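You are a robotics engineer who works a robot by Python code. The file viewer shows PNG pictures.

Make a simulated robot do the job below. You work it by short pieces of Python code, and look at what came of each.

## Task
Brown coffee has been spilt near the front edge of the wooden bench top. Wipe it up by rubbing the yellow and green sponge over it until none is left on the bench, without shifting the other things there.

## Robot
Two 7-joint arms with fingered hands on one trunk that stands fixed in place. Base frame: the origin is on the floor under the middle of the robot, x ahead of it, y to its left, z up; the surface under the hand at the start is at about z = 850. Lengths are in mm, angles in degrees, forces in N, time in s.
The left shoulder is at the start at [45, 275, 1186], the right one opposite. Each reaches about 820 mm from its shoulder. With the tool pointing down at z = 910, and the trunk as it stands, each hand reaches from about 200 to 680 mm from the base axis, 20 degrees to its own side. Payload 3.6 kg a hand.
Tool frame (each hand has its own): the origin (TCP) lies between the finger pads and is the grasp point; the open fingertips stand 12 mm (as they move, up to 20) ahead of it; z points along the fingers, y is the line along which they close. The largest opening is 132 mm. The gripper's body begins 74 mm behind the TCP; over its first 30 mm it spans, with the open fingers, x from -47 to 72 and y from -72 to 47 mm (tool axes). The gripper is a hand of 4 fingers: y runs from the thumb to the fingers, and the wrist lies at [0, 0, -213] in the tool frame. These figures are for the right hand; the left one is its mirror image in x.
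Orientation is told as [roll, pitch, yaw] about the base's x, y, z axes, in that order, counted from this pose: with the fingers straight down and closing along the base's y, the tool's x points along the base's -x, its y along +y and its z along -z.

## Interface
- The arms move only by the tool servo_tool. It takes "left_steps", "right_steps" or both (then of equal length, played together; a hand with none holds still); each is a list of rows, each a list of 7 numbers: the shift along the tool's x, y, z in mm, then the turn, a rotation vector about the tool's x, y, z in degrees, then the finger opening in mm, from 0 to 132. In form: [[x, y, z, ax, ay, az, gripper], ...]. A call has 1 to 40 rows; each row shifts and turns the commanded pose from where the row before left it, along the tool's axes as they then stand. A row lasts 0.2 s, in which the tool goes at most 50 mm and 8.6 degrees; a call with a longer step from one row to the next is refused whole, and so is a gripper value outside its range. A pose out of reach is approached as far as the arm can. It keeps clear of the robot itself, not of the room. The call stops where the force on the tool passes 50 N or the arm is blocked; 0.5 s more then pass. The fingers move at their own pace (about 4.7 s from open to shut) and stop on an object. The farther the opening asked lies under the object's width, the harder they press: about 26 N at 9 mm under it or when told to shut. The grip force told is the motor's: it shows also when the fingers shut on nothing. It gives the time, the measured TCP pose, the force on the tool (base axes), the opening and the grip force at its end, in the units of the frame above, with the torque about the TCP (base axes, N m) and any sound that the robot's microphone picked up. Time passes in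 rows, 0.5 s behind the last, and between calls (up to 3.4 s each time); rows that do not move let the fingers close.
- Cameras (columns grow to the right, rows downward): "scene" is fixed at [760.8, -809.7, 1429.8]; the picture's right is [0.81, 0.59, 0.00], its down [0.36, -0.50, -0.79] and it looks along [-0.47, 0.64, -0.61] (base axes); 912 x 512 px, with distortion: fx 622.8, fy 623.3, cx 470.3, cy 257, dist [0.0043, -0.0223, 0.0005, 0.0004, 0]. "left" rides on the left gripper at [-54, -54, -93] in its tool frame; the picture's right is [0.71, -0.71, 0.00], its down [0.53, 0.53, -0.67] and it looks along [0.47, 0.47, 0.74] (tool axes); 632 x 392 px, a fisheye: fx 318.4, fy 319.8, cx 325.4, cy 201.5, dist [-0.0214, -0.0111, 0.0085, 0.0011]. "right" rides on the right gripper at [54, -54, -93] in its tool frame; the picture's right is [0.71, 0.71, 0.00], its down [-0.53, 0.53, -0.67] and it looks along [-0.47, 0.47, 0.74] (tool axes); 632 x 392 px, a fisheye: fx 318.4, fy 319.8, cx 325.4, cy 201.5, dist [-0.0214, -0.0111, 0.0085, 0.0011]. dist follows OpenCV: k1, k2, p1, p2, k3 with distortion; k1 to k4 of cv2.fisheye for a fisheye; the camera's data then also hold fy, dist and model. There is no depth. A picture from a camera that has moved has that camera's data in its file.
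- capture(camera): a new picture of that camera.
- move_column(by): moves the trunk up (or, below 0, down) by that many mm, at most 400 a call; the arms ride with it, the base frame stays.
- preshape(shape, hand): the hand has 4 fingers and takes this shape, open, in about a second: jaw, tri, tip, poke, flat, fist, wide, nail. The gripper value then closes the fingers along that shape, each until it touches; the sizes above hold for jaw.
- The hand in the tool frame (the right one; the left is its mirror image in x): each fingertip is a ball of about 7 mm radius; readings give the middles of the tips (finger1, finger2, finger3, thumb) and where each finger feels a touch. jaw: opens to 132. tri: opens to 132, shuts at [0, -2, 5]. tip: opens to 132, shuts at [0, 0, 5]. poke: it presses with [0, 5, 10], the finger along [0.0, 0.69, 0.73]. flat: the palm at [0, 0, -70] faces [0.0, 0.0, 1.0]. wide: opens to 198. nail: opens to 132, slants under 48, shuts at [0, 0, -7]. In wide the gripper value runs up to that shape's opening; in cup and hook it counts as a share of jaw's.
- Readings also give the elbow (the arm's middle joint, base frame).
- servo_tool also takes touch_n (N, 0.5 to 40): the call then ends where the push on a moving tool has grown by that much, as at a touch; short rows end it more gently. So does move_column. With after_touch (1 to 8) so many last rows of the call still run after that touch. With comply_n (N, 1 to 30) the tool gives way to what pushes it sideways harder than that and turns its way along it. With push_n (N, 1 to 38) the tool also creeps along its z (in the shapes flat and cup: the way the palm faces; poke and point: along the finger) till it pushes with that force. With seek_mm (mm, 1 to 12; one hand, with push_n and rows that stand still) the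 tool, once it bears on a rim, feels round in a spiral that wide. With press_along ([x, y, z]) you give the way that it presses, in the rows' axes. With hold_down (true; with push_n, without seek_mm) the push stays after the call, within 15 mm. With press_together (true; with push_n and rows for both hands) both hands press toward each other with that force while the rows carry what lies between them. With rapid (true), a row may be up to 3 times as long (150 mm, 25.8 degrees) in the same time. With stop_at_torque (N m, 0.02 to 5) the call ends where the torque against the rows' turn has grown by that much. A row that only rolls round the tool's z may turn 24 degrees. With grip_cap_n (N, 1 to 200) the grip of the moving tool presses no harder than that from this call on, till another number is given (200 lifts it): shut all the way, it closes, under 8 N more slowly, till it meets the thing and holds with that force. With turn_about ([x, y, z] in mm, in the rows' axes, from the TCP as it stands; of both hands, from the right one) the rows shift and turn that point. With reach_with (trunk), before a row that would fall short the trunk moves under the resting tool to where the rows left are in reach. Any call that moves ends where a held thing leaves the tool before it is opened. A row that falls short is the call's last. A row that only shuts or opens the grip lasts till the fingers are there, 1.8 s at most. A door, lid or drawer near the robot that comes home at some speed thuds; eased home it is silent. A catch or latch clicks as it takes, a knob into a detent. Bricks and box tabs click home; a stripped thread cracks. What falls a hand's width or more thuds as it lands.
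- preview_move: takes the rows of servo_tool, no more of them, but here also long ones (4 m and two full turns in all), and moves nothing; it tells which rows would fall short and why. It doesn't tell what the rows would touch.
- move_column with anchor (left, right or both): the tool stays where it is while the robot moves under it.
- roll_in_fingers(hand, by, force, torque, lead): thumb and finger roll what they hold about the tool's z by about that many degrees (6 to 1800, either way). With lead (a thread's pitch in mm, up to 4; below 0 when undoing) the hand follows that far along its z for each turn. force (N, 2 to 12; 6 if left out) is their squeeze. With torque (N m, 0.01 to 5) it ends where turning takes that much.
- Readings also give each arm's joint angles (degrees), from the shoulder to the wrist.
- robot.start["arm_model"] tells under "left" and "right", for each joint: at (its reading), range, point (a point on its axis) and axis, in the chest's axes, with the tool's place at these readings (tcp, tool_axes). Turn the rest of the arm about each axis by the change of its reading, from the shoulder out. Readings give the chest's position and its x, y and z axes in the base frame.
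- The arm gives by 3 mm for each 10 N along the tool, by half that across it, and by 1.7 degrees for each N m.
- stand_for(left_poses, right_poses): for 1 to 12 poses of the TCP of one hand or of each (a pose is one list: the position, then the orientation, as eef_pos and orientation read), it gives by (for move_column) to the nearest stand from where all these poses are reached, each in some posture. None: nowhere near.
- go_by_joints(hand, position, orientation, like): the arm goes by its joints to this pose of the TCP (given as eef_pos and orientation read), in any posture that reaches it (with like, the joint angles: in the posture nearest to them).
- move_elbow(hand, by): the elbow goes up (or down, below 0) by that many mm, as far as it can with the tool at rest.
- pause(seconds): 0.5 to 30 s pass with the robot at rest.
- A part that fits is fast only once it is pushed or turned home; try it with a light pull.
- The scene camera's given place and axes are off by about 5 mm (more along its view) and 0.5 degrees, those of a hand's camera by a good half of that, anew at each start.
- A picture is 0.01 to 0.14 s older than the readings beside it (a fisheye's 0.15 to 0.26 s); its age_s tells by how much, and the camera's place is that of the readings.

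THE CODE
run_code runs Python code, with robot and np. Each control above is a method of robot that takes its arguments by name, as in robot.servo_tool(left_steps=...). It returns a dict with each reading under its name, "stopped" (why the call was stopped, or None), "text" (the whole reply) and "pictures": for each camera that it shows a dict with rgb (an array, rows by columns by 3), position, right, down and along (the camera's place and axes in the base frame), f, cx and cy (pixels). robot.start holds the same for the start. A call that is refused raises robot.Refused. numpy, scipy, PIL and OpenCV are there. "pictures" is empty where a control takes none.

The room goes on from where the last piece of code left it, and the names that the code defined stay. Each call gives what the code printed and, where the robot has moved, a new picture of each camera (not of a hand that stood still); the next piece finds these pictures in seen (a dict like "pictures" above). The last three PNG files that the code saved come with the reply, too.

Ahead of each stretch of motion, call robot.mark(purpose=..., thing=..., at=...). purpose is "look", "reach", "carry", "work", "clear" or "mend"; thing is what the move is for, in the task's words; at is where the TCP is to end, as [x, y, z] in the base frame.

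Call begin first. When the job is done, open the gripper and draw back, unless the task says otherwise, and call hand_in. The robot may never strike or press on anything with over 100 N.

Request:
begin()

```text
The code runs in /workdir/runs/start0.
time_s: 0.0
left_eef_pos: [417.1, -27.0, 1123.5]
left_orientation: [0.0, 0.0, 0.1]
left_wrist_force: [-0.3, 0.5, 1.3]
left_ft_torque: [0.04, -0.02, -0.01]
left_gripper_width: 132.0
left_grasp_force: 0.0
left_shape: jaw
left_fingertips: [[-72.9, -0.4, 4.8], [0.0, 73.0, 4.1], [72.7, -0.3, 5.5], [0.8, -72.9, 5.0]]
left_joint angles: [105.4, 21.7, -63.4, 78.2, -77.4, 102.5, -8.9]
left_elbow: [344.6, 246.0, 1270.3]
right_eef_pos: [314.2, -485.4, 1144.3]
right_orientation: [0.0, 0.0, 0.0]
right_wrist_force: [0.1, -0.6, 0.3]
right_ft_torque: [0.0, 0.01, -0.01]
right_gripper_width: 131.7
right_grasp_force: 0.1
right_shape: jaw
right_fingertips: [[71.4, 0.4, 5.1], [0.0, 72.1, 4.5], [-72.1, 0.5, 4.9], [0.0, -73.7, 5.6]]
right_joint angles: [3.2, 107.6, 21.8, 107.1, -65.3, 106.0, 114.7]
right_elbow: [55.4, -575.7, 1264.7]
trunk travel left (down, up): [-439.0, 237.0]
chest position: [6.2, -0.4, 1162.7]
chest axes: [[0.9997, 0.0, -0.0249], [0.0, 1.0, 0.0001], [0.0249, -0.0001, 0.9997]]
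at 0 s; pictures: scene, right, left
```

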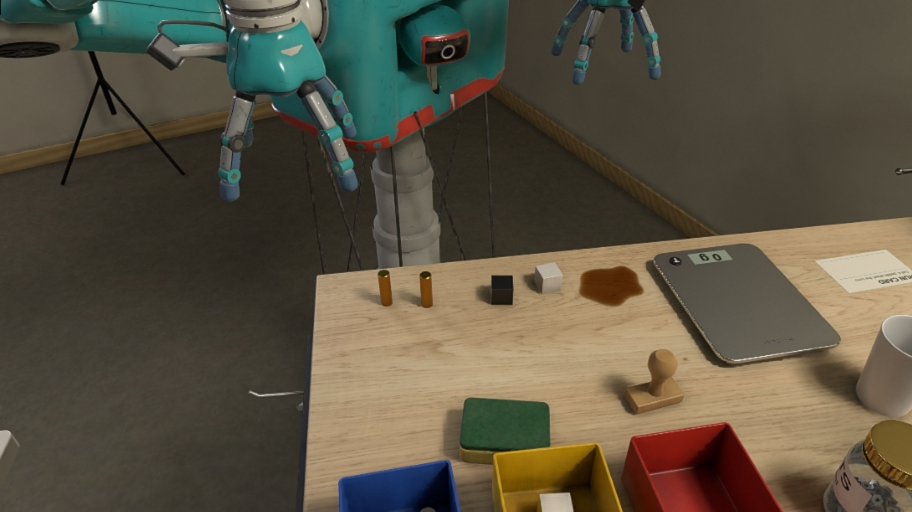

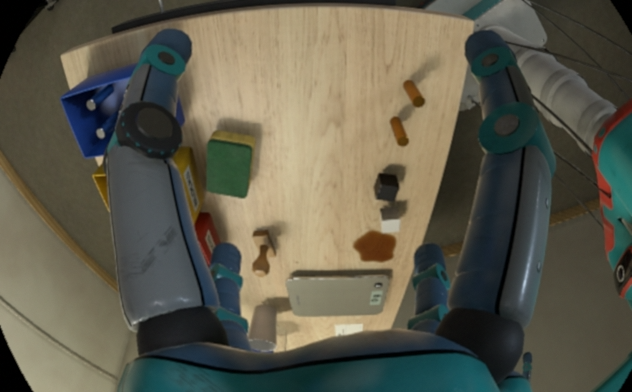

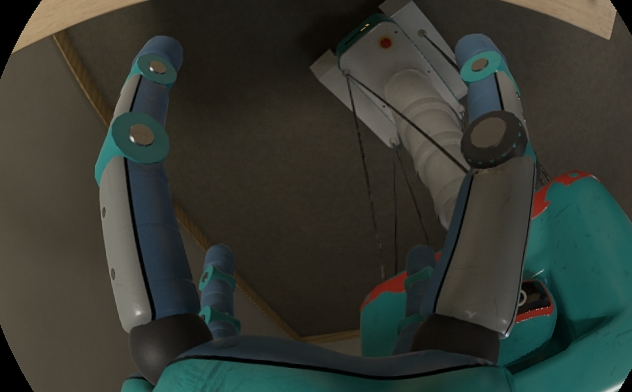

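```python
import cv2
from PIL import Image
S=robot.start
print(S.keys())
for k,p in S['pictures'].items():
    print(k,{a:(b if a!='rgb' else b.shape) for a,b in p.items()})
print(S['arm_model'])
def up(p,box,s,name):
    im=Image.fromarray(p['rgb']).crop(box); im=im.resize((im.width*s,im.height*s),Image.BICUBIC); im.save(name)
sc=S['pictures']['scene']; rc=S['pictures']['right']
up(sc,(440,220,760,380),4,'a.png')
up(sc,(420,352,740,512),4,'b.png')
up(rc,(170,70,470,350),4,'c.png')
```

```text
dict_keys(['stopped', 'text', 'time_s', 'left_eef_pos', 'left_orientation', 'left_wrist_force', 'left_ft_torque', 'left_gripper_width', 'left_grasp_force', 'left_shape', 'left_fingertips', 'left_joint angles', 'left_elbow', 'right_eef_pos', 'right_orientation', 'right_wrist_force', 'right_ft_torque', 'right_gripper_width', 'right_grasp_force', 'right_shape', 'right_fingertips', 'right_joint angles', 'right_elbow', 'trunk travel left (down, up)', 'chest position', 'chest axes', 'pictures', 'arm_model'])
scene {'position': array([ 760.8, -809.7, 1429.8]), 'right': array([0.8062, 0.5917, 0.    ]), 'down': array([ 0.3637, -0.4955, -0.7888]), 'along': array([-0.4667,  0.6359, -0.6147]), 'f': 622.8, 'cx': 470.3, 'cy': 257.0, 'fy': 623.3, 'dist': array([ 0.0043, -0.0223,  0.0005,  0.0004,  0.    ]), 'model': 'radial', 'age_s': 0.036, 'rgb': (512, 912, 3)}
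right {'position': array([ 261.2, -540.4, 1235.9]), 'right': array([-0.7066,  0.7076, -0.001 ]), 'down': array([0.5263, 0.5264, 0.6677]), 'along': array([ 0.4731,  0.4712, -0.7445]), 'f': 318.4, 'cx': 325.4, 'cy': 201.5, 'fy': 319.8, 'dist': array([-0.0214, -0.0111,  0.0085,  0.0011]), 'model': 'fisheye', 'age_s': 0.242, 'rgb': (392, 632, 3)}
left {'position': array([ 471.6,  -81.2, 1215.2]), 'right': array([-7.072e-01, -7.070e-01,  4.000e-04]), 'down': array([-0.525 ,  0.5257,  0.6693]), 'along': array([-0.4735,  0.4731, -0.743 ]), 'f': 318.4, 'cx': 325.4, 'cy': 201.5, 'fy': 319.8, 'dist': array([-0.0214, -0.0111,  0.0085,  0.0011]), 'model': 'fisheye', 'age_s': 0.201, 'rgb': (392, 632, 3)}
{'left': {'at': [105.37, 21.66, -63.41, 78.17, -77.44, 102.46, -8.95], 'range': [[-66.0, 170.0], [-23.0, 147.0], [-147.0, 147.0], [2.0, 144.0], [-164.0, 164.0], [-115.0, 115.0], [-172.0, 172.0]], 'point': [[19.1, 214.7, 1.5], [38.5, 275.2, 25.8], [128.4, 274.8, 51.6], [336.8, 245.3, 116.8], [378.1, 162.2, 143.9], [406.8, -26.7, 186.9], [408.1, -26.7, 131.9]], 'axis': [[0.0002, -0.9554, -0.2955], [-0.2657, -0.2849, 0.921], [-0.9611, 0.0036, -0.2762], [0.2713, -0.1743, -0.9466], [-0.1465, 0.9645, -0.2196], [0.9875, 0.1556, 0.0246], [-0.0249, 0.0002, 0.9997]], 'slides': [False, False, False, False, False, False, False], 'tcp': [412.1, -26.7, -25.9], 'tool_axes': [[-0.9997, -0.0001, -0.0249], [-0.0001, 1.0, -0.0002], [0.0249, -0.0002, -0.9997]]}, 'right': {'at': [3.16, 107.61, 21.84, 107.09, -65.34, 105.98, 114.7], 'range': [[-66.0, 170.0], [-23.0, 147.0], [-147.0, 147.0], [2.0, 144.0], [-164.0, 164.0], [-115.0, 115.0], [-172.0, 172.0]], 'point': [[19.1, -214.5, 1.5], [20.2, -282.5, 1.5], [20.2, -371.7, 29.9], [46.4, -576.2, 107.7], [134.0, -564.6, 147.0], [303.6, -485.9, 205.1], [305.0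, -485.9, 150.1]], 'axis': [[-0.0002, -0.9553, 0.2956], [-0.9984, -0.0163, -0.0535], [-0.0006, -0.9531, 0.3027], [-0.4233, 0.2745, 0.8634], [0.8662, 0.402, 0.2968], [-0.418, 0.9084, -0.0105], [0.0249, -0.0001, -0.9997]], 'slides': [False, False, False, False, False, False, False], 'tcp': [308.9, -485.9, -7.7], 'tool_axes': [[-0.9997, -0.0002, -0.0249], [-0.0002, 1.0, -0.0001], [0.0249, -0.0001, -0.9997]]}}
at 0 s; pictures: a.png, b.png, c.png
```

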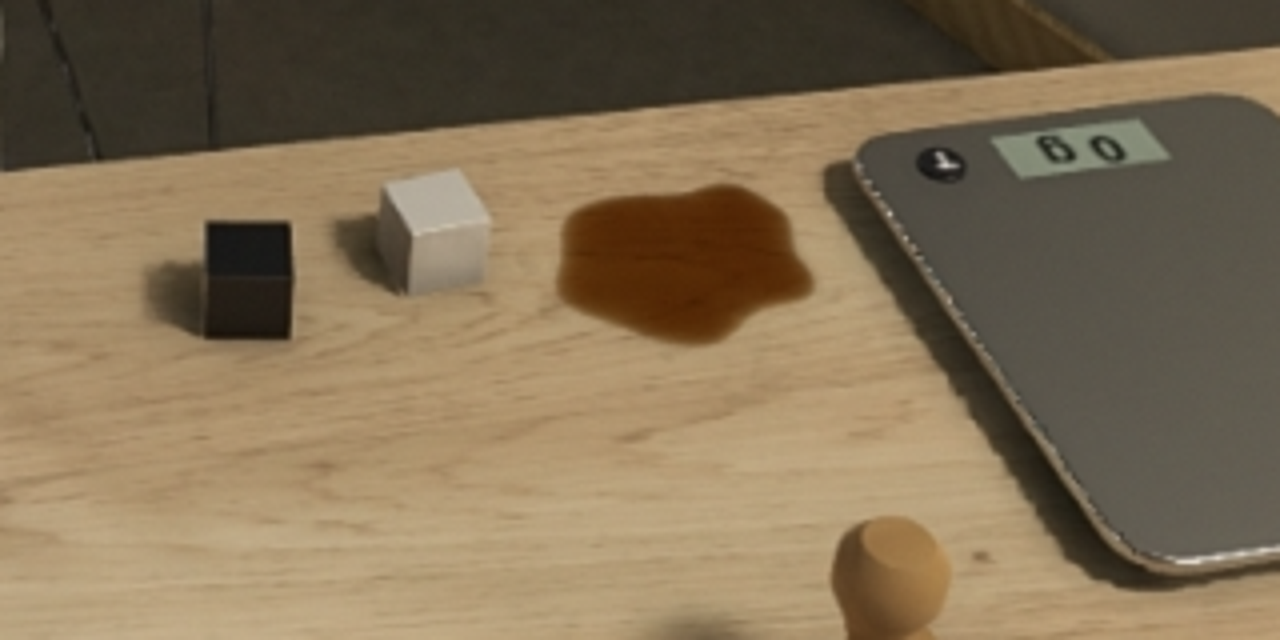

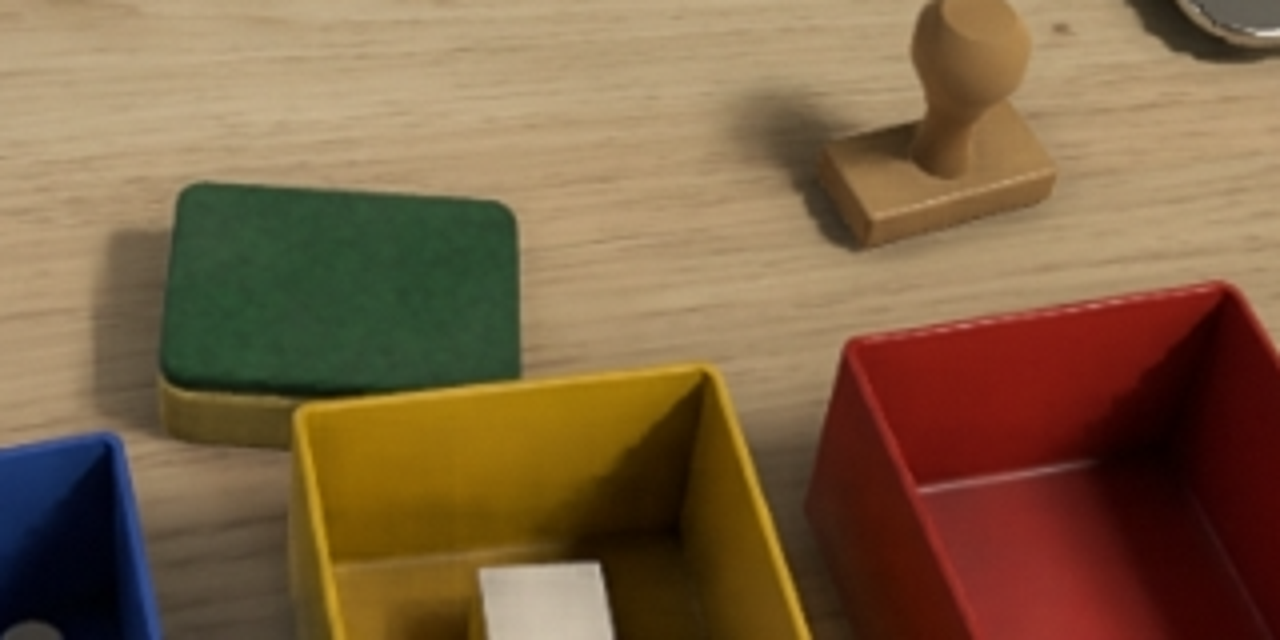

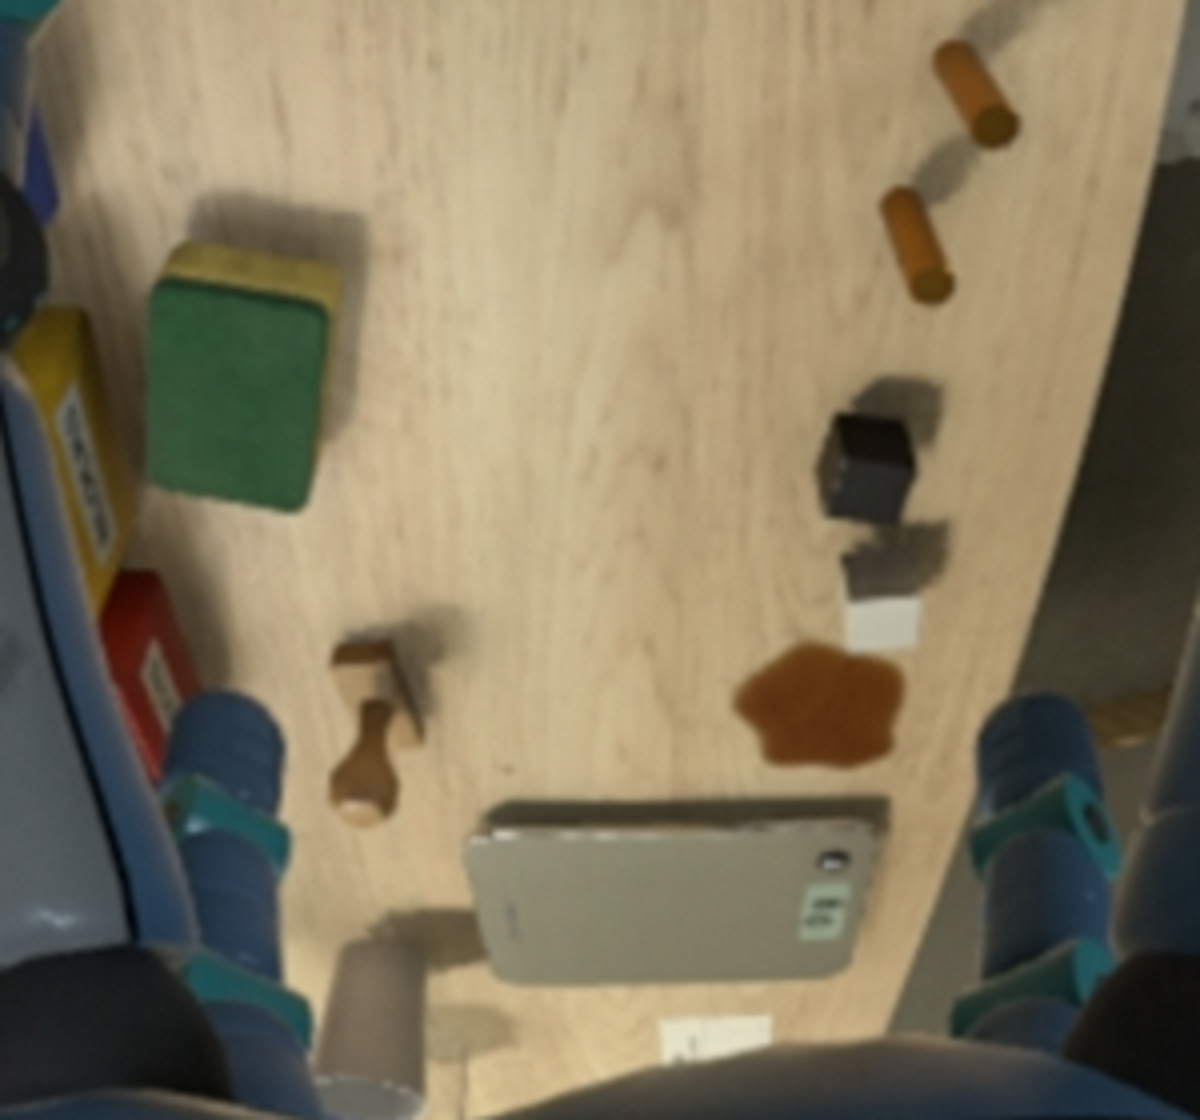

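```python
from scipy.spatial.transform import Rotation as Rot
def K(p): return np.array([[p['f'],0,p['cx']],[0,p['fy'],p['cy']],[0,0,1.]])
def Rc(p): return np.array([p['right'],p['down'],p['along']]).T
def ray(p,u,v):
    pt=np.array([[[u,v]]],float)
    if p['model']=='fisheye': n=cv2.fisheye.undistortPoints(pt,K(p),np.array(p['dist'],float))[0,0]
    else: n=cv2.undistortPoints(pt,K(p),np.array(p['dist'],float))[0,0]
    d=Rc(p)@np.array([n[0],n[1],1]); return d/np.linalg.norm(d)
def onz(p,u,v,z):
    d=ray(p,u,v); return p['position']+d*(z-p['position'][2])/d[2]
def proj(p,P):
    P=np.atleast_2d(np.array(P,float)); X=(P-p['position'])@Rc(p)
    if p['model']=='fisheye': uv,_=cv2.fisheye.projectPoints(X.reshape(-1,1,3),np.zeros(3),np.zeros(3),K(p),np.array(p['dist'],float))
    else: uv,_=cv2.projectPoints(X.reshape(-1,1,3),np.zeros(3),np.zeros(3),K(p),np.array(p['dist'],float))
    return uv.reshape(-1,2)
def tri(obs):
    A=np.zeros((3,3));b=np.zeros(3)
    for p,u,v in obs:
        d=ray(p,u,v);M=np.eye(3)-np.outer(d,d);A+=M;b+=M@p['position']
    X=np.linalg.solve(A,b)
    return X,[round(float(np.linalg.norm(np.cross(X-p['position'],ray(p,u,v)))),1) for p,u,v in obs]
np.set_printoptions(precision=1,suppress=True)
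A=lambda x,y:(sc,440+x/4-.375,220+y/4-.375)
B=lambda x,y:(sc,420+x/4-.375,352+y/4-.375)
C=lambda x,y:(rc,170+x/4-.375,70+y/4-.375)
for n,o in dict(spA=[B(182,180),C(332,305)],spB=[B(517,202),C(305,515)],spD=[B(157,388),C(152,275)],knot=[A(981,556),C(508,768)],button=[A(941,163),C(832,860)],
   spill=[A(700,344),C(735,705)],stamp=[A(893,543),C(358,812)],wc=[A(435,202),C(883,623)],bc=[A(249,248),C(872,488)],d1=[(sc,383.5,273),C(995,125)],d2=[(sc,425.5,275),C(932,285)]).items():
    print(n,*tri(o))
def ortho(p,z,x0,x1,y0,y1,s=2):
    # picture: up = +x, right = -y
    xs=np.arange(x1,x0,-1/s);ys=np.arange(y1,y0,-1/s)
    X,Y=np.meshgrid(xs,ys,indexing='ij')
    uv=proj(p,np.c_[X.ravel(),Y.ravel(),np.full(X.size,z)]).astype(np.float32).reshape(*X.shape,2)
    return cv2.remap(p['rgb'],uv[...,0],uv[...,1],cv2.INTER_CUBIC)
def grid(im,x0,x1,y0,y1,s=2,st=50):
    im=im.copy()
    for x in range(int(np.ceil(x0/st)*st),x1+1,st):
        r=int((x1-x)*s); cv2.line(im,(0,r),(im.shape[1],r),(0,255,255),1); cv2.putText(im,str(x),(2,r-2),0,0.45,(255,255,255),1)
    for y in range(int(np.ceil(y0/st)*st),y1+1,st):
        c=int((y1-y)*s); cv2.line(im,(c,0),(c,im.shape[0]),(0,255,255),1); cv2.putText(im,str(y),(c+2,12),0,0.45,(255,255,255),1)
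    return im
bx=(150,800,-600,50)
Image.fromarray(grid(ortho(sc,850,*bx,1.6),*bx,1.6)).save('a.png')
Image.fromarray(grid(ortho(rc,850,*bx,1.6),*bx,1.6)).save('b.png')
```

```text
spA [ 487.8 -451.   879.3] [2.7, 2.7]
spB [ 568.2 -403.8  882. ] [2.1, 2.1]
spD [ 522.1 -506.4  877.1] [1.5, 1.5]
knot [ 659.9 -222.8  852.3] [2.0, 2.0]
button [580.8 -66.2 872. ] [1.3, 1.3]
spill [ 546.1 -182.9  852.8] [0.1, 0.1]
stamp [ 652.  -309.   927.9] [1.6, 1.6]
wc [ 449.4 -201.9  880.2] [0.9, 0.9]
bc [ 409.9 -260.2  878.2] [1.8, 1.8]
d1 [ 287.3 -361.7  901.9] [1.2, 1.2]
d2 [ 335.  -331.1  901.6] [0.9, 0.9]
at 0 s; pictures: a.png, b.png
```

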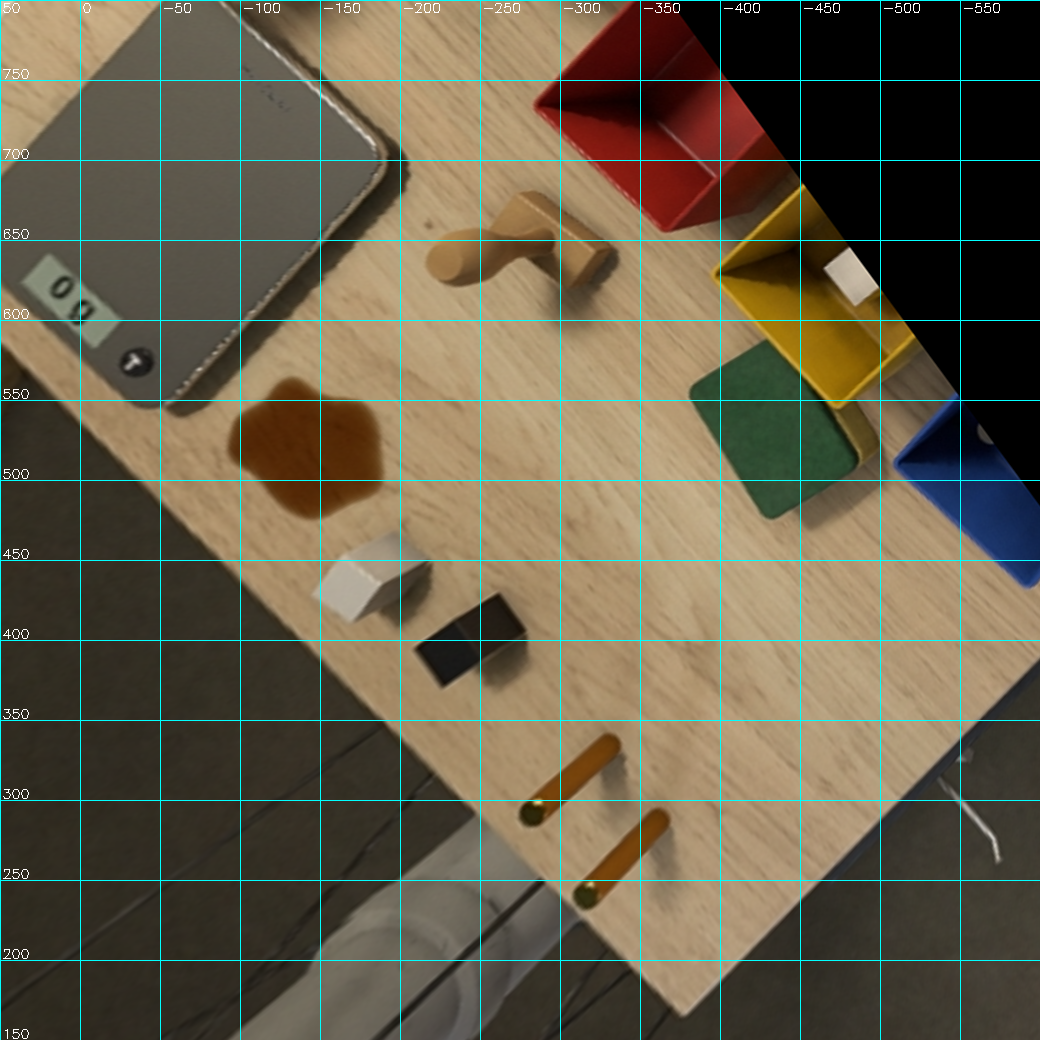

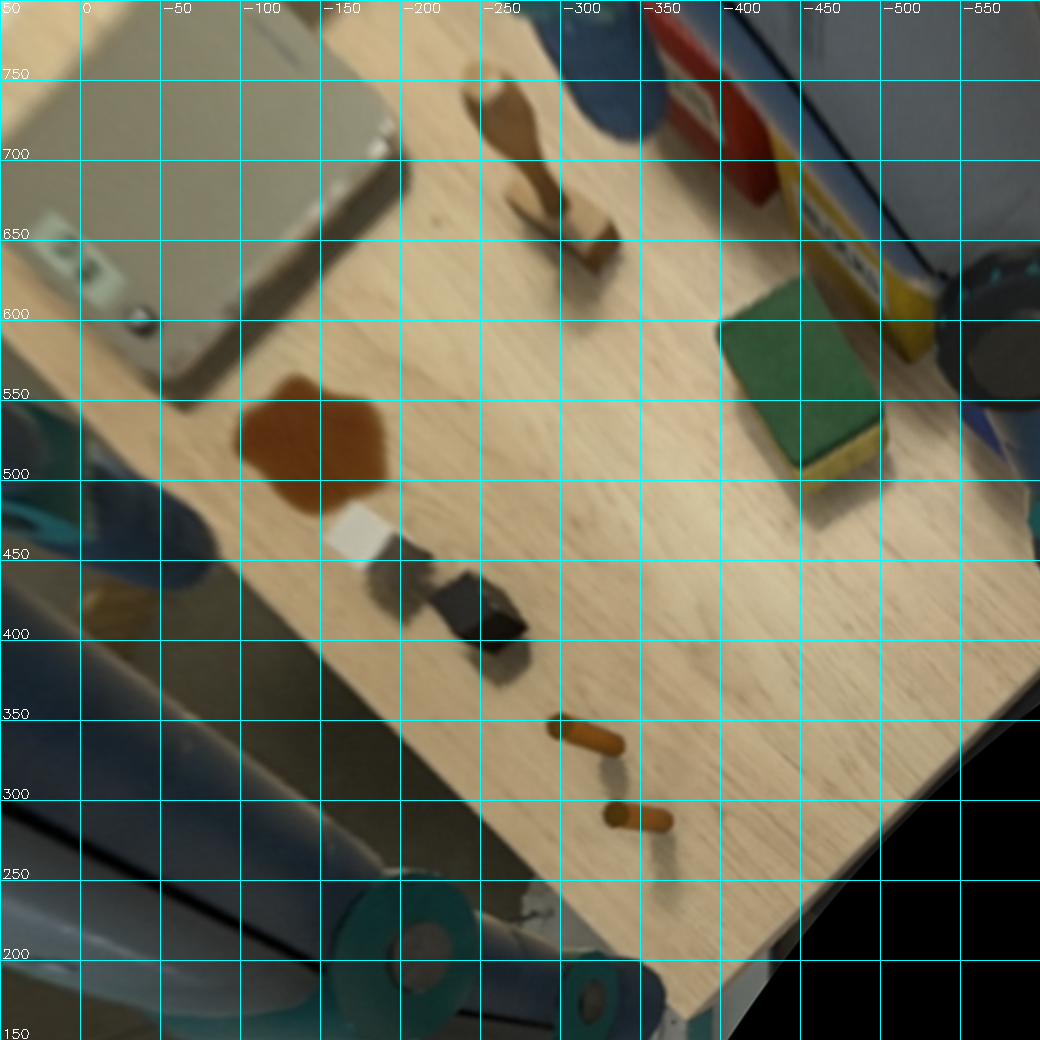

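```python
eu=np.array([1,1,0])/2**.5; ev=np.array([1,-1,0])/2**.5
def W(u,v,z): return eu*u+ev*v+np.array([0,0,z])
def UV(P): P=np.array(P); return np.array([P@eu,P@ev,P[2]])
def orthoB(p,z,u0,u1,v0,v1,s=3,st=20):
    vs=np.arange(v1,v0,-1/s);us=np.arange(u1,u0,-1/s)
    V,U=np.meshgrid(vs,us,indexing='ij')
    P=U.reshape(-1,1)*eu+V.reshape(-1,1)*ev+np.array([0,0,z])
    uv=proj(p,P).astype(np.float32).reshape(*U.shape,2)
    im=cv2.remap(p['rgb'],uv[...,0],uv[...,1],cv2.INTER_CUBIC)
    if st:
        g=grid(im,v0,v1,u0,u1,s,st); im=cv2.addWeighted(im,.55,g,.45,0)
    return im
b=(140,400,380,640)
Image.fromarray(np.vstack([np.hstack([orthoB(sc,z,*b,2.5),orthoB(rc,z,*b,2.5)]) for z in (851,879)])).save('a.png')
b=(-60,200,600,860)
Image.fromarray(np.vstack([np.hstack([orthoB(sc,z,*b,2.5),orthoB(rc,z,*b,2.5)]) for z in (851,880)])).save('b.png')
for z in (900,910,920,930):
    print(z,[UV(onz(*B(*q),z)) for q in [(297,405),(715,366),(118,433),(848,340),(1228,283)]])
print('red base',UV(onz(*B(806,512),851)))
print('yellow base',UV(onz(*C(85,310),851)),UV(onz(*C(137,515),851)))
print('scale top',[UV(onz(*A(*q),870)) for q in [(858,168),(1110,530)]],[UV(onz(*C(*q),870)) for q in [(850,822),(500,832)]])
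print('cube top',[UV(onz(*A(*q),880)) for q in [(382,184),(459,169),(491,219),(412,235)]])
```

```text
900 [array([ 43.9, 752.3, 900. ]), array([149.2, 757. , 900. ]), array([ -0.7, 753.4, 900. ]), array([184.8, 754.6, 900. ]), array([288. , 752.8, 900. ])]
910 [array([ 42.4, 759. , 910. ]), array([145.8, 763.7, 910. ]), array([ -1.3, 760.2, 910. ]), array([180.7, 761.3, 910. ]), array([281.9, 759.6, 910. ])]
920 [array([ 40.9, 765.8, 920. ]), array([142.3, 770.3, 920. ]), array([ -2. , 766.9, 920. ]), array([176.6, 768.1, 920. ]), array([275.8, 766.3, 920. ])]
930 [array([ 39.4, 772.6, 930. ]), array([138.8, 777. , 930. ]), array([ -2.6, 773.7, 930. ]), array([172.4, 774.8, 930. ]), array([269.7, 773.1, 930. ])]
red base [175.7 770.7 851. ]
yellow base [ 38.1 770.3 851. ] [140.7 774.  851. ]
scale top [array([335.8, 451.5, 870. ]), array([343.9, 633. , 870. ])] [array([329.8, 453. , 870. ]), array([336.8, 629.9, 870. ])]
cube top [array([159.8, 446.6, 880. ]), array([188.9, 442.4, 880. ]), array([192.7, 471.2, 880. ]), array([163.5, 475.5, 880. ])]
at 0 s; pictures: a.png, b.png
```

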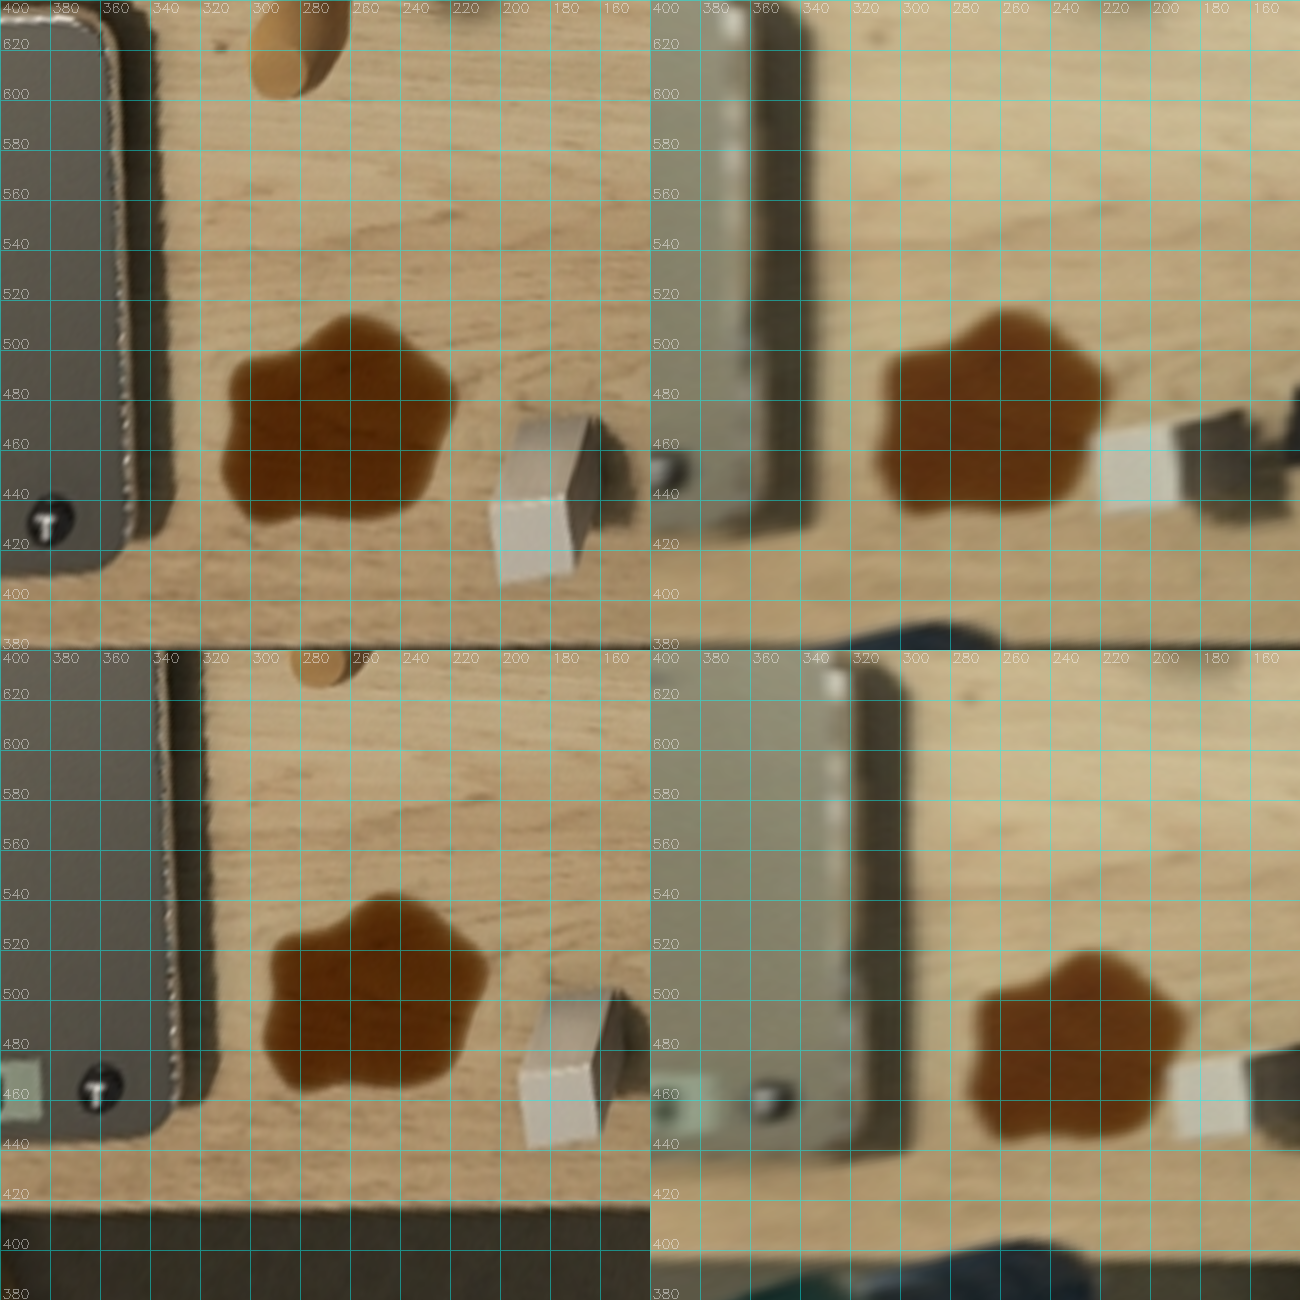

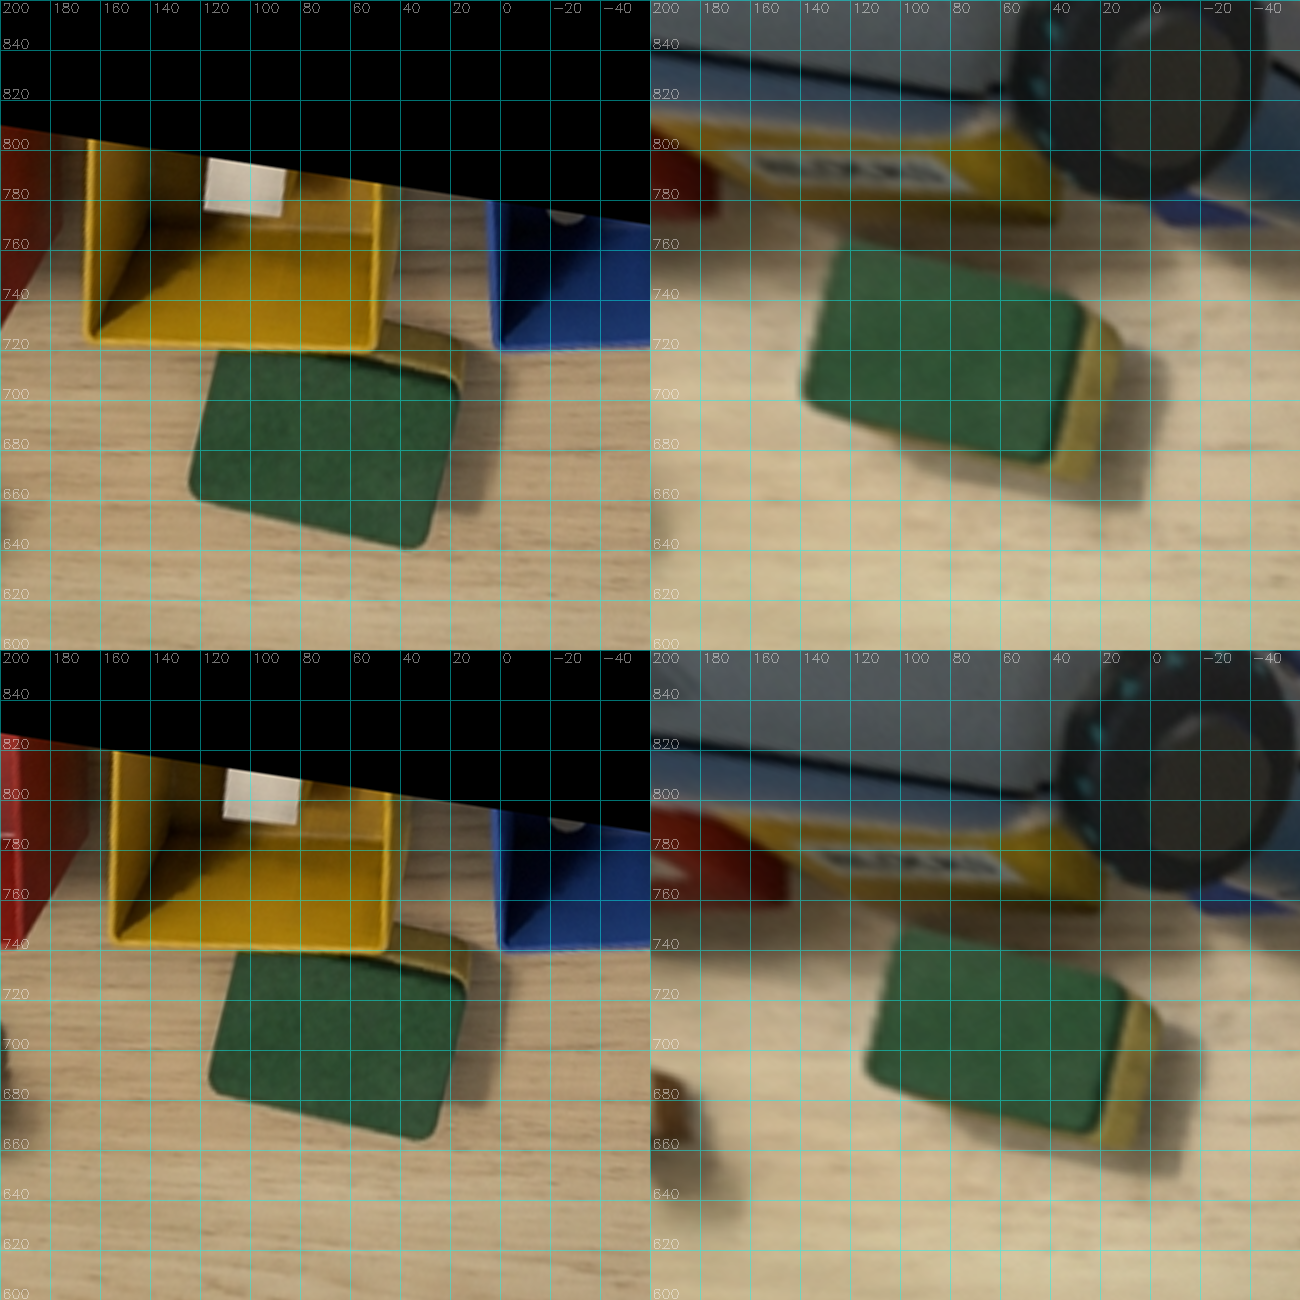

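```python
up(sc,(130,0,390,220),5,'a.png')
up(sc,(520,0,700,100),6,'b.png')
up(rc,(0,0,632,392),2,'c.png')
R0=np.diag([-1.,1,-1])
def Rt(o): return Rot.from_euler('xyz',o,degrees=True).as_matrix()@R0
def row(p0,R0_,p1,R1,g):
    return list(R0_.T@(np.array(p1)-p0))+list(Rot.from_matrix(R0_.T@R1).as_rotvec(degrees=True))+[g]
# sponge top outline
for p in (sc,rc):
    im=orthoB(p,880,-20,150,640,780,4,0)
    h=im.astype(int); m=((h[...,1]>h[...,0]+8)).astype(np.uint8)
    c=max(cv2.findContours(m,cv2.RETR_EXTERNAL,cv2.CHAIN_APPROX_NONE)[0],key=len)[:,0].astype(np.float32)
    pts=np.c_[150-c[:,0]/4,780-c[:,1]/4].astype(np.float32)
    print(cv2.minAreaRect(pts))
p0=np.array(S['right_eef_pos']);Rs=Rt(S['right_orientation'])
sp=W(64,706,871); print(sp, W(264,472,871))
for yg,yw in [(32,-45),(32,45),(-58,-45),(-58,45),(32,135),(-58,-135)]:
    P=[(p0,Rs),(sp+[0,0,90],Rt([0,0,yg])),(sp,Rt([0,0,yg])),(sp+[0,0,60],Rt([0,0,yg])),(W(264,540,930),Rt([0,0,yw])),(W(264,540,871),Rt([0,0,yw])),(W(285,430,871),Rt([0,0,yw]))]
    rows=[row(*P[i],*P[i+1],100) for i in range(len(P)-1)]
    print(yg,yw,robot.preview_move(right_steps=rows)['text'])
```

```text
((65.13798522949219, 705.2670288085938), (93.44512176513672, 65.11531066894531), 13.201086044311523)
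((61.4560661315918, 707.6770629882812), (96.1288070678711, 64.79255676269531), 13.940589904785156)
[ 544.5 -454.   871. ] [ 520.4 -147.1  871. ]
32 -45 right hand would fall short: row 6 (row 6: joint 6, 7 at its end (1 is at the shoulder); short by 21.0 mm and 0.0 degrees; another posture of the arm reaches the last pose; with reach_with the robot looks for a place from which the rows are in reach)
right fingertips at the last pose, as now bent (base frame): [[455.0, -52.0, 867.0], [557.0, -52.0, 867.0], [557.0, -154.0, 867.0], [454.0, -155.0, 867.0]]
32 45 every row is in reach
right fingertips at the last pose, as now bent (base frame): [[455.0, -154.0, 867.0], [455.0, -52.0, 867.0], [557.0, -52.0, 867.0], [558.0, -155.0, 867.0]]
-58 -45 right hand would fall short: row 1, 2, 3, 4, 5, 6 (row 1: joint 1, 2 at its end (1 is at the shoulder); short by 68.0 mm and 13.0 degrees; another posture of the arm reaches the last pose; with reach_with the robot looks for a place from which the rows are in reach)
right fingertips at the last pose, as now bent (base frame): [[455.0, -52.0, 867.0], [557.0, -52.0, 867.0], [557.0, -154.0, 867.0], [454.0, -155.0, 867.0]]
-58 45 right hand would fall short: row 1, 2, 3, 4, 5, 6 (row 1: joint 1, 2 at its end (1 is at the shoulder); short by 68.0 mm and 13.0 degrees; another posture of the arm reaches the last pose; with reach_with the robot looks for a place from which the rows are in reach)
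right fingertips at the last pose, as now bent (base frame): [[455.0, -154.0, 867.0], [455.0, -52.0, 867.0], [557.0, -52.0, 867.0], [558.0, -155.0, 867.0]]
32 135 every row is in reach
right fingertips at the last pose, as now bent (base frame): [[557.0, -154.0, 867.0], [455.0, -154.0, 867.0], [455.0, -52.0, 867.0], [558.0, -52.0, 867.0]]
-58 -135 right hand would fall short: row 1, 2, 3, 4, 5, 6 (row 1: joint 1, 2 at its end (1 is at the shoulder); short by 68.0 mm and 13.0 degrees; another posture of the arm reaches the last pose; with reach_with the robot looks for a place from which the rows are in reach)
right fingertips at the last pose, as now bent (base frame): [[557.0, -52.0, 867.0], [557.0, -154.0, 867.0], [455.0, -154.0, 867.0], [454.0, -52.0, 867.0]]
at 0 s; pictures: scene, a.png, b.png, c.png
```

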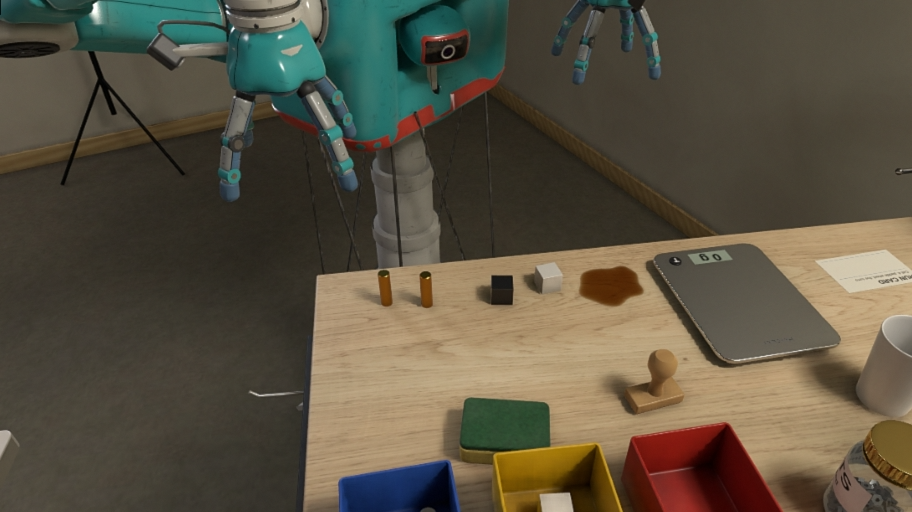

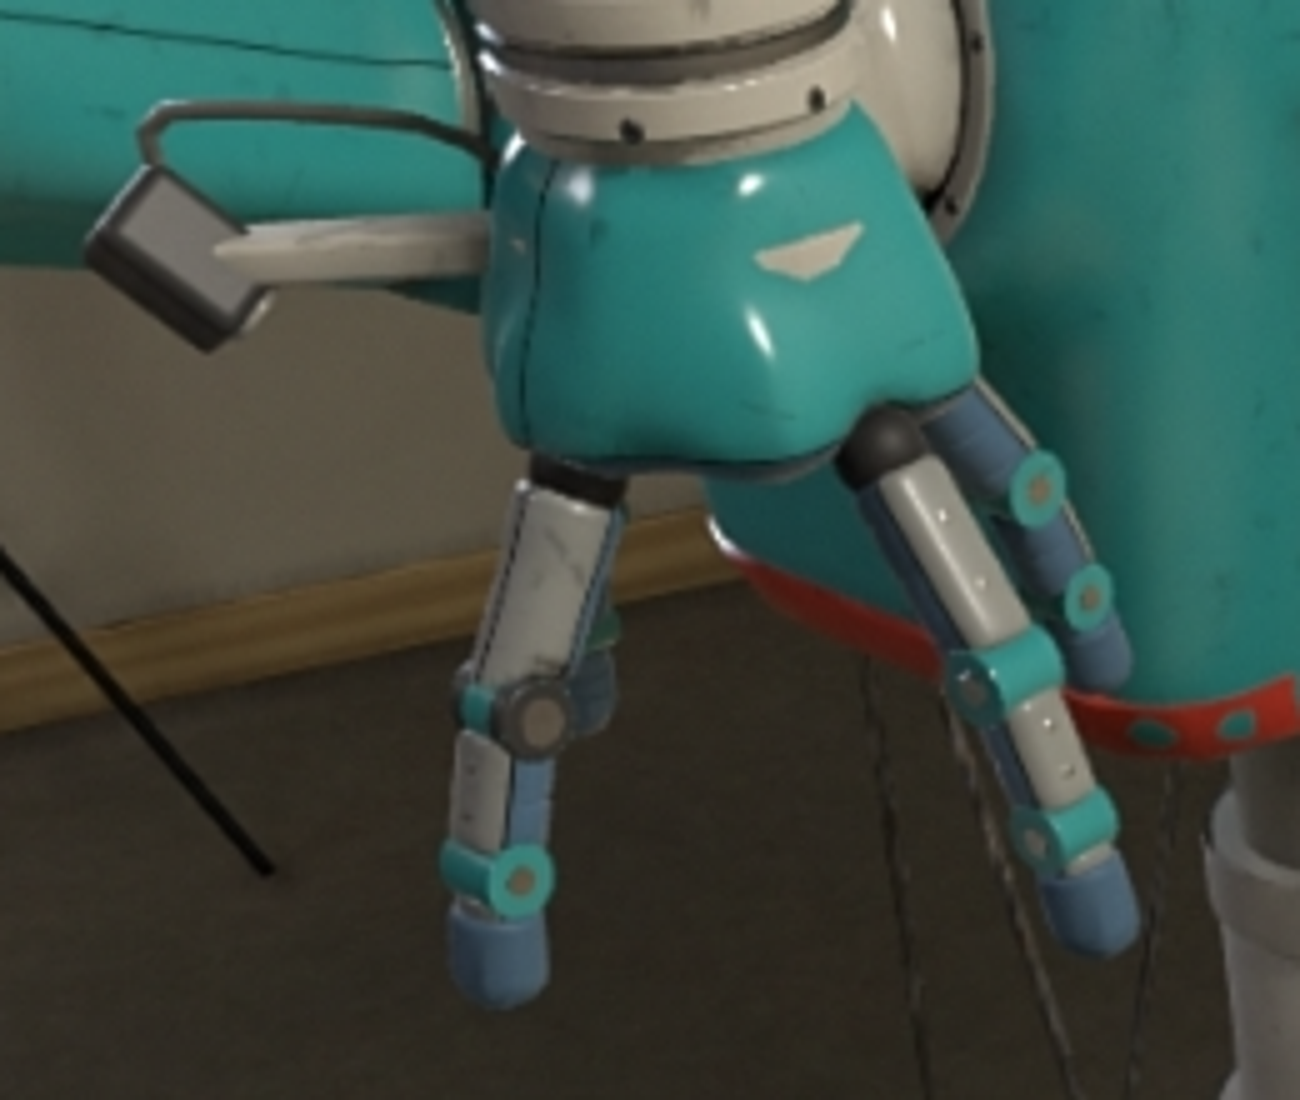

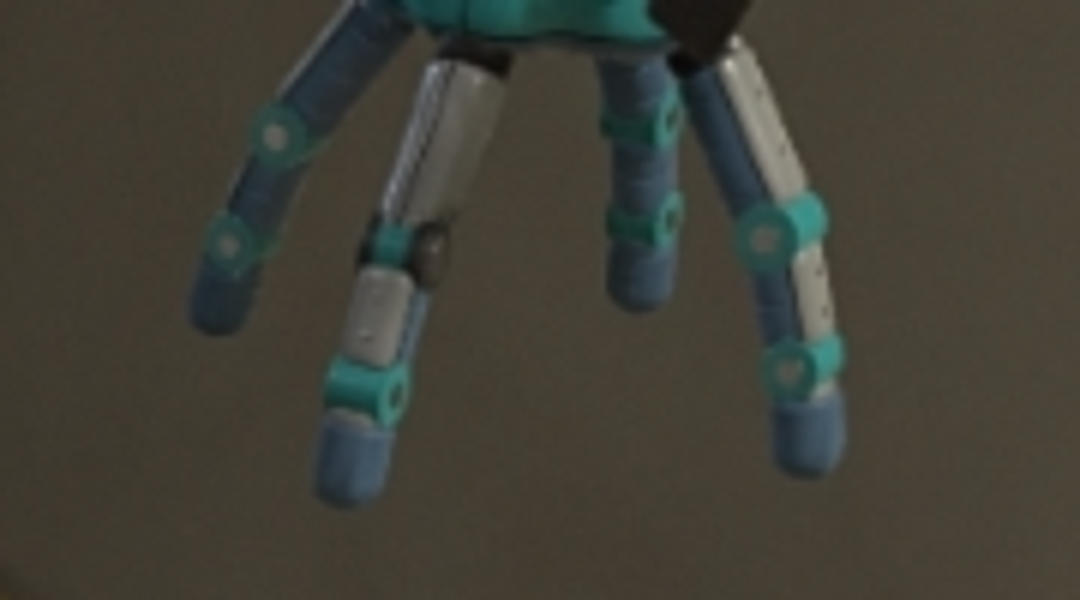

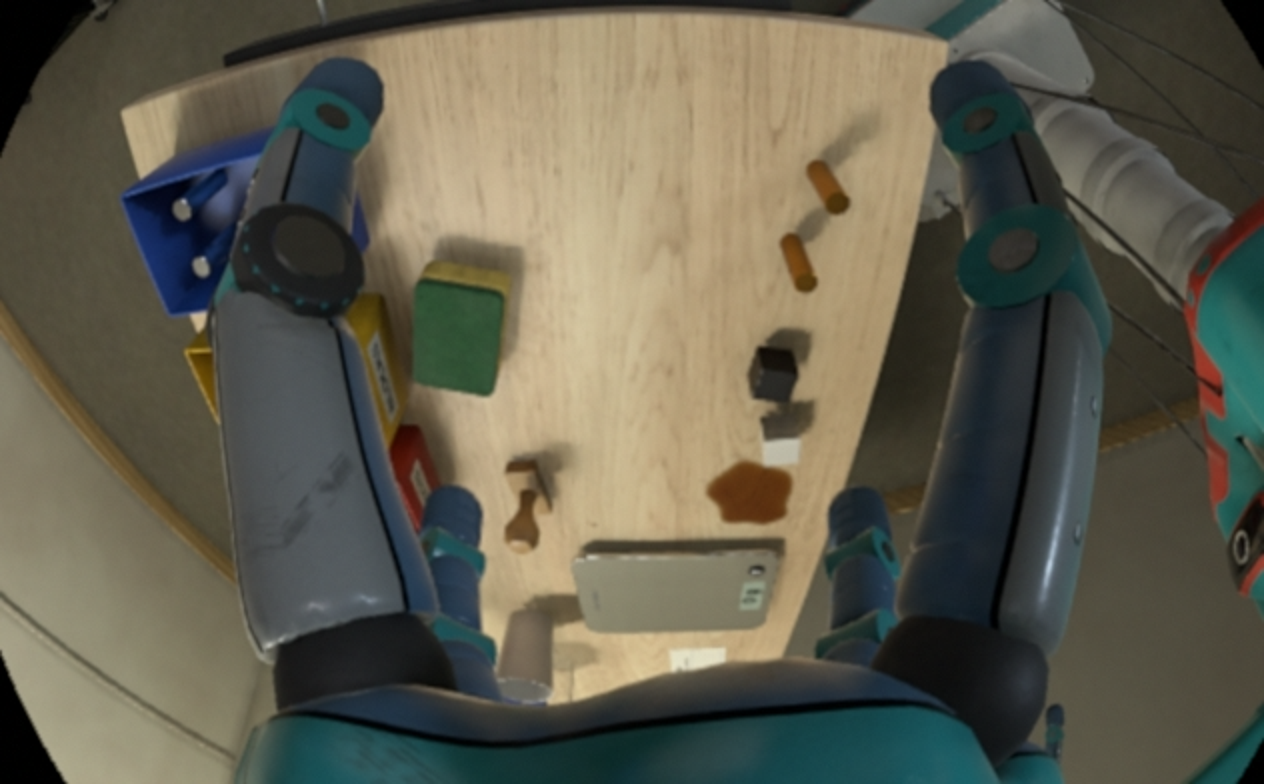

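```python
def plane_hit(p,u,v,Rh,ph,axis,val):
    o=Rh.T@(p['position']-ph); d=Rh.T@ray(p,u,v); t=(val-o[axis])/d[axis]; return o+t*d
H=lambda x,y:(sc,130+x/5-.4,y/5-.4)
for n,q,val in [('th mid',(543,720),-9),('th dist',(521,881),-7.5),('th tip',(499,960),0),('th base',(580,460),0)]:
    print(n,plane_hit(*H(*q),Rs,p0,0,val))
for n,q,val in [('f2 mid',(1038,490),-9),('f2 dist',(1089,598),-7.5),('f2 tip',(1097,660),0)]:
    print(n,plane_hit(*H(*q),Rs,p0,0,val))
for n,q,val in [('f3 base',(883,450),0),('f3 mid',(970,690),-9),('f3 dist',(1033,840),-7.5),('f3 tip',(1098,915),0)]:
    print(n,plane_hit(*H(*q),Rs,p0,1,val))
G=lambda x,y:(rc,x/2-.25,y/2-.25)
for n,q,val in [('th mid',(307,247),9),('th dist',(333,117),7.5),('th tip',(345,95),0)]:
    print(n,plane_hit(*G(*q),Rs,p0,0,val))
for n,q,val in [('f1 mid',(1013,250),-9),('f1 dist',(980,120),-7.5),('f1 tip',(970,98),0)]:
    print(n,plane_hit(*G(*q),Rs,p0,1,val))
print('blue rim corner',UV(tri([B(118,433),G(368,243)])[0]), UV(onz(*G(368,243),851)))
```

```text
th mid [ -9.  -58.9 -38.2]
th dist [ -7.5 -69.7 -11.6]
th tip [  0.  -73.4   5.3]
th base [  0.  -34.8 -73.7]
f2 mid [ -9.   55.9 -38.7]
f2 dist [ -7.5  66.6 -11.8]
f2 tip [ 0.  73.2  6.7]
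f3 base [-35.6   0.  -72.5]
f3 mid [-59.4  -9.  -38.4]
f3 dist [-68.1  -7.5 -11.4]
f3 tip [-73.7   0.    5.5]
th mid [  9.  -61.7 -38. ]
th dist [  7.5 -72.6  -9.9]
th tip [  0.  -77.7  12.5]
f1 mid [ 61.2  -9.  -37.5]
f1 dist [71.8 -7.5 -8.5]
f1 tip [77.3  0.  13. ]
blue rim corner [-11.1 750.3 886. ] [ -6.5 771.1 851. ]
at 0 s; pictures: none, as the robot has not moved
```

```python
last=S
def pose(r=None,h='right'):
    r=r or last; return np.array(r[h+'_eef_pos'],float),Rt(r[h+'_orientation'])
def ease(n): t=np.arange(1,n+1)/n; return (1-np.cos(np.pi*t))/2
def rows_from(p,R,poses):
    out=[]
    for q,Q,g in poses:
        out.append([float(x) for x in row(p,R,q,Q,g)]); p,R=np.array(q,float),Q
    return out
def line(p,R,q,Q,g0,g1,n):
    rv=Rot.from_matrix(R.T@Q).as_rotvec()
    return [(p+(q-p)*s,R@Rot.from_rotvec(rv*s).as_matrix(),g0+(g1-g0)*s) for s in ease(n)]
def show(r,h='right'):
    print('\n'.join(l for l in r['text'].splitlines() if not l.startswith(('left' if h=='right' else 'zzz','chest axes'))))
    print('uv',UV(r['right_eef_pos']))
th=np.radians(13.4)
c0=np.array([63.3,706.4]); bdir=np.array([-np.sin(th),np.cos(th)]); adir=np.array([np.cos(th),np.sin(th)])
g=c0-15*bdir
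hov=W(*g,950); Rg=Rt([0,0,45-13.4])
robot.mark(purpose='reach',thing='yellow and green sponge',at=[float(x) for x in W(*g,872)])
p,R=pose()
last=robot.servo_tool(right_steps=rows_from(p,R,line(p,R,hov,Rg,132,106,12)))
show(last)
```

```text
time_s: 3.1
right_eef_pos: [487.9, -451.6, 995.1]
right_orientation: [0.1, 0.1, 24.9]
right_wrist_force: [-0.7, 0.6, 0.8]
right_ft_torque: [-0.01, 0.0, 0.01]
right_gripper_width: 109.1
right_grasp_force: 0.0
right_shape: jaw
right_fingertips: [[61.0, 0.5, 5.2], [0.4, 61.3, 4.6], [-60.8, 0.4, 4.2], [0.2, -61.9, 5.9]]
right_joint angles: [-65.9, 146.5, 47.8, 75.2, -51.0, 67.3, 74.9]
right_elbow: [213.2, -473.9, 1300.1]
right hand out of reach, approached as far as the arm can: row 9 (row 9: joint 1, 2 at its end (1 is at the shoulder); short by 22.0 mm and 2.0 degrees)
right joints allow a turn about the tool's z of: [90.0, -240.0]
trunk travel left (down, up): [-439.0, 237.0]
chest position: [6.4, -0.3, 1162.7]
uv [ 25.7 664.3 995.1]
at 3 s; pictures: scene, right
```

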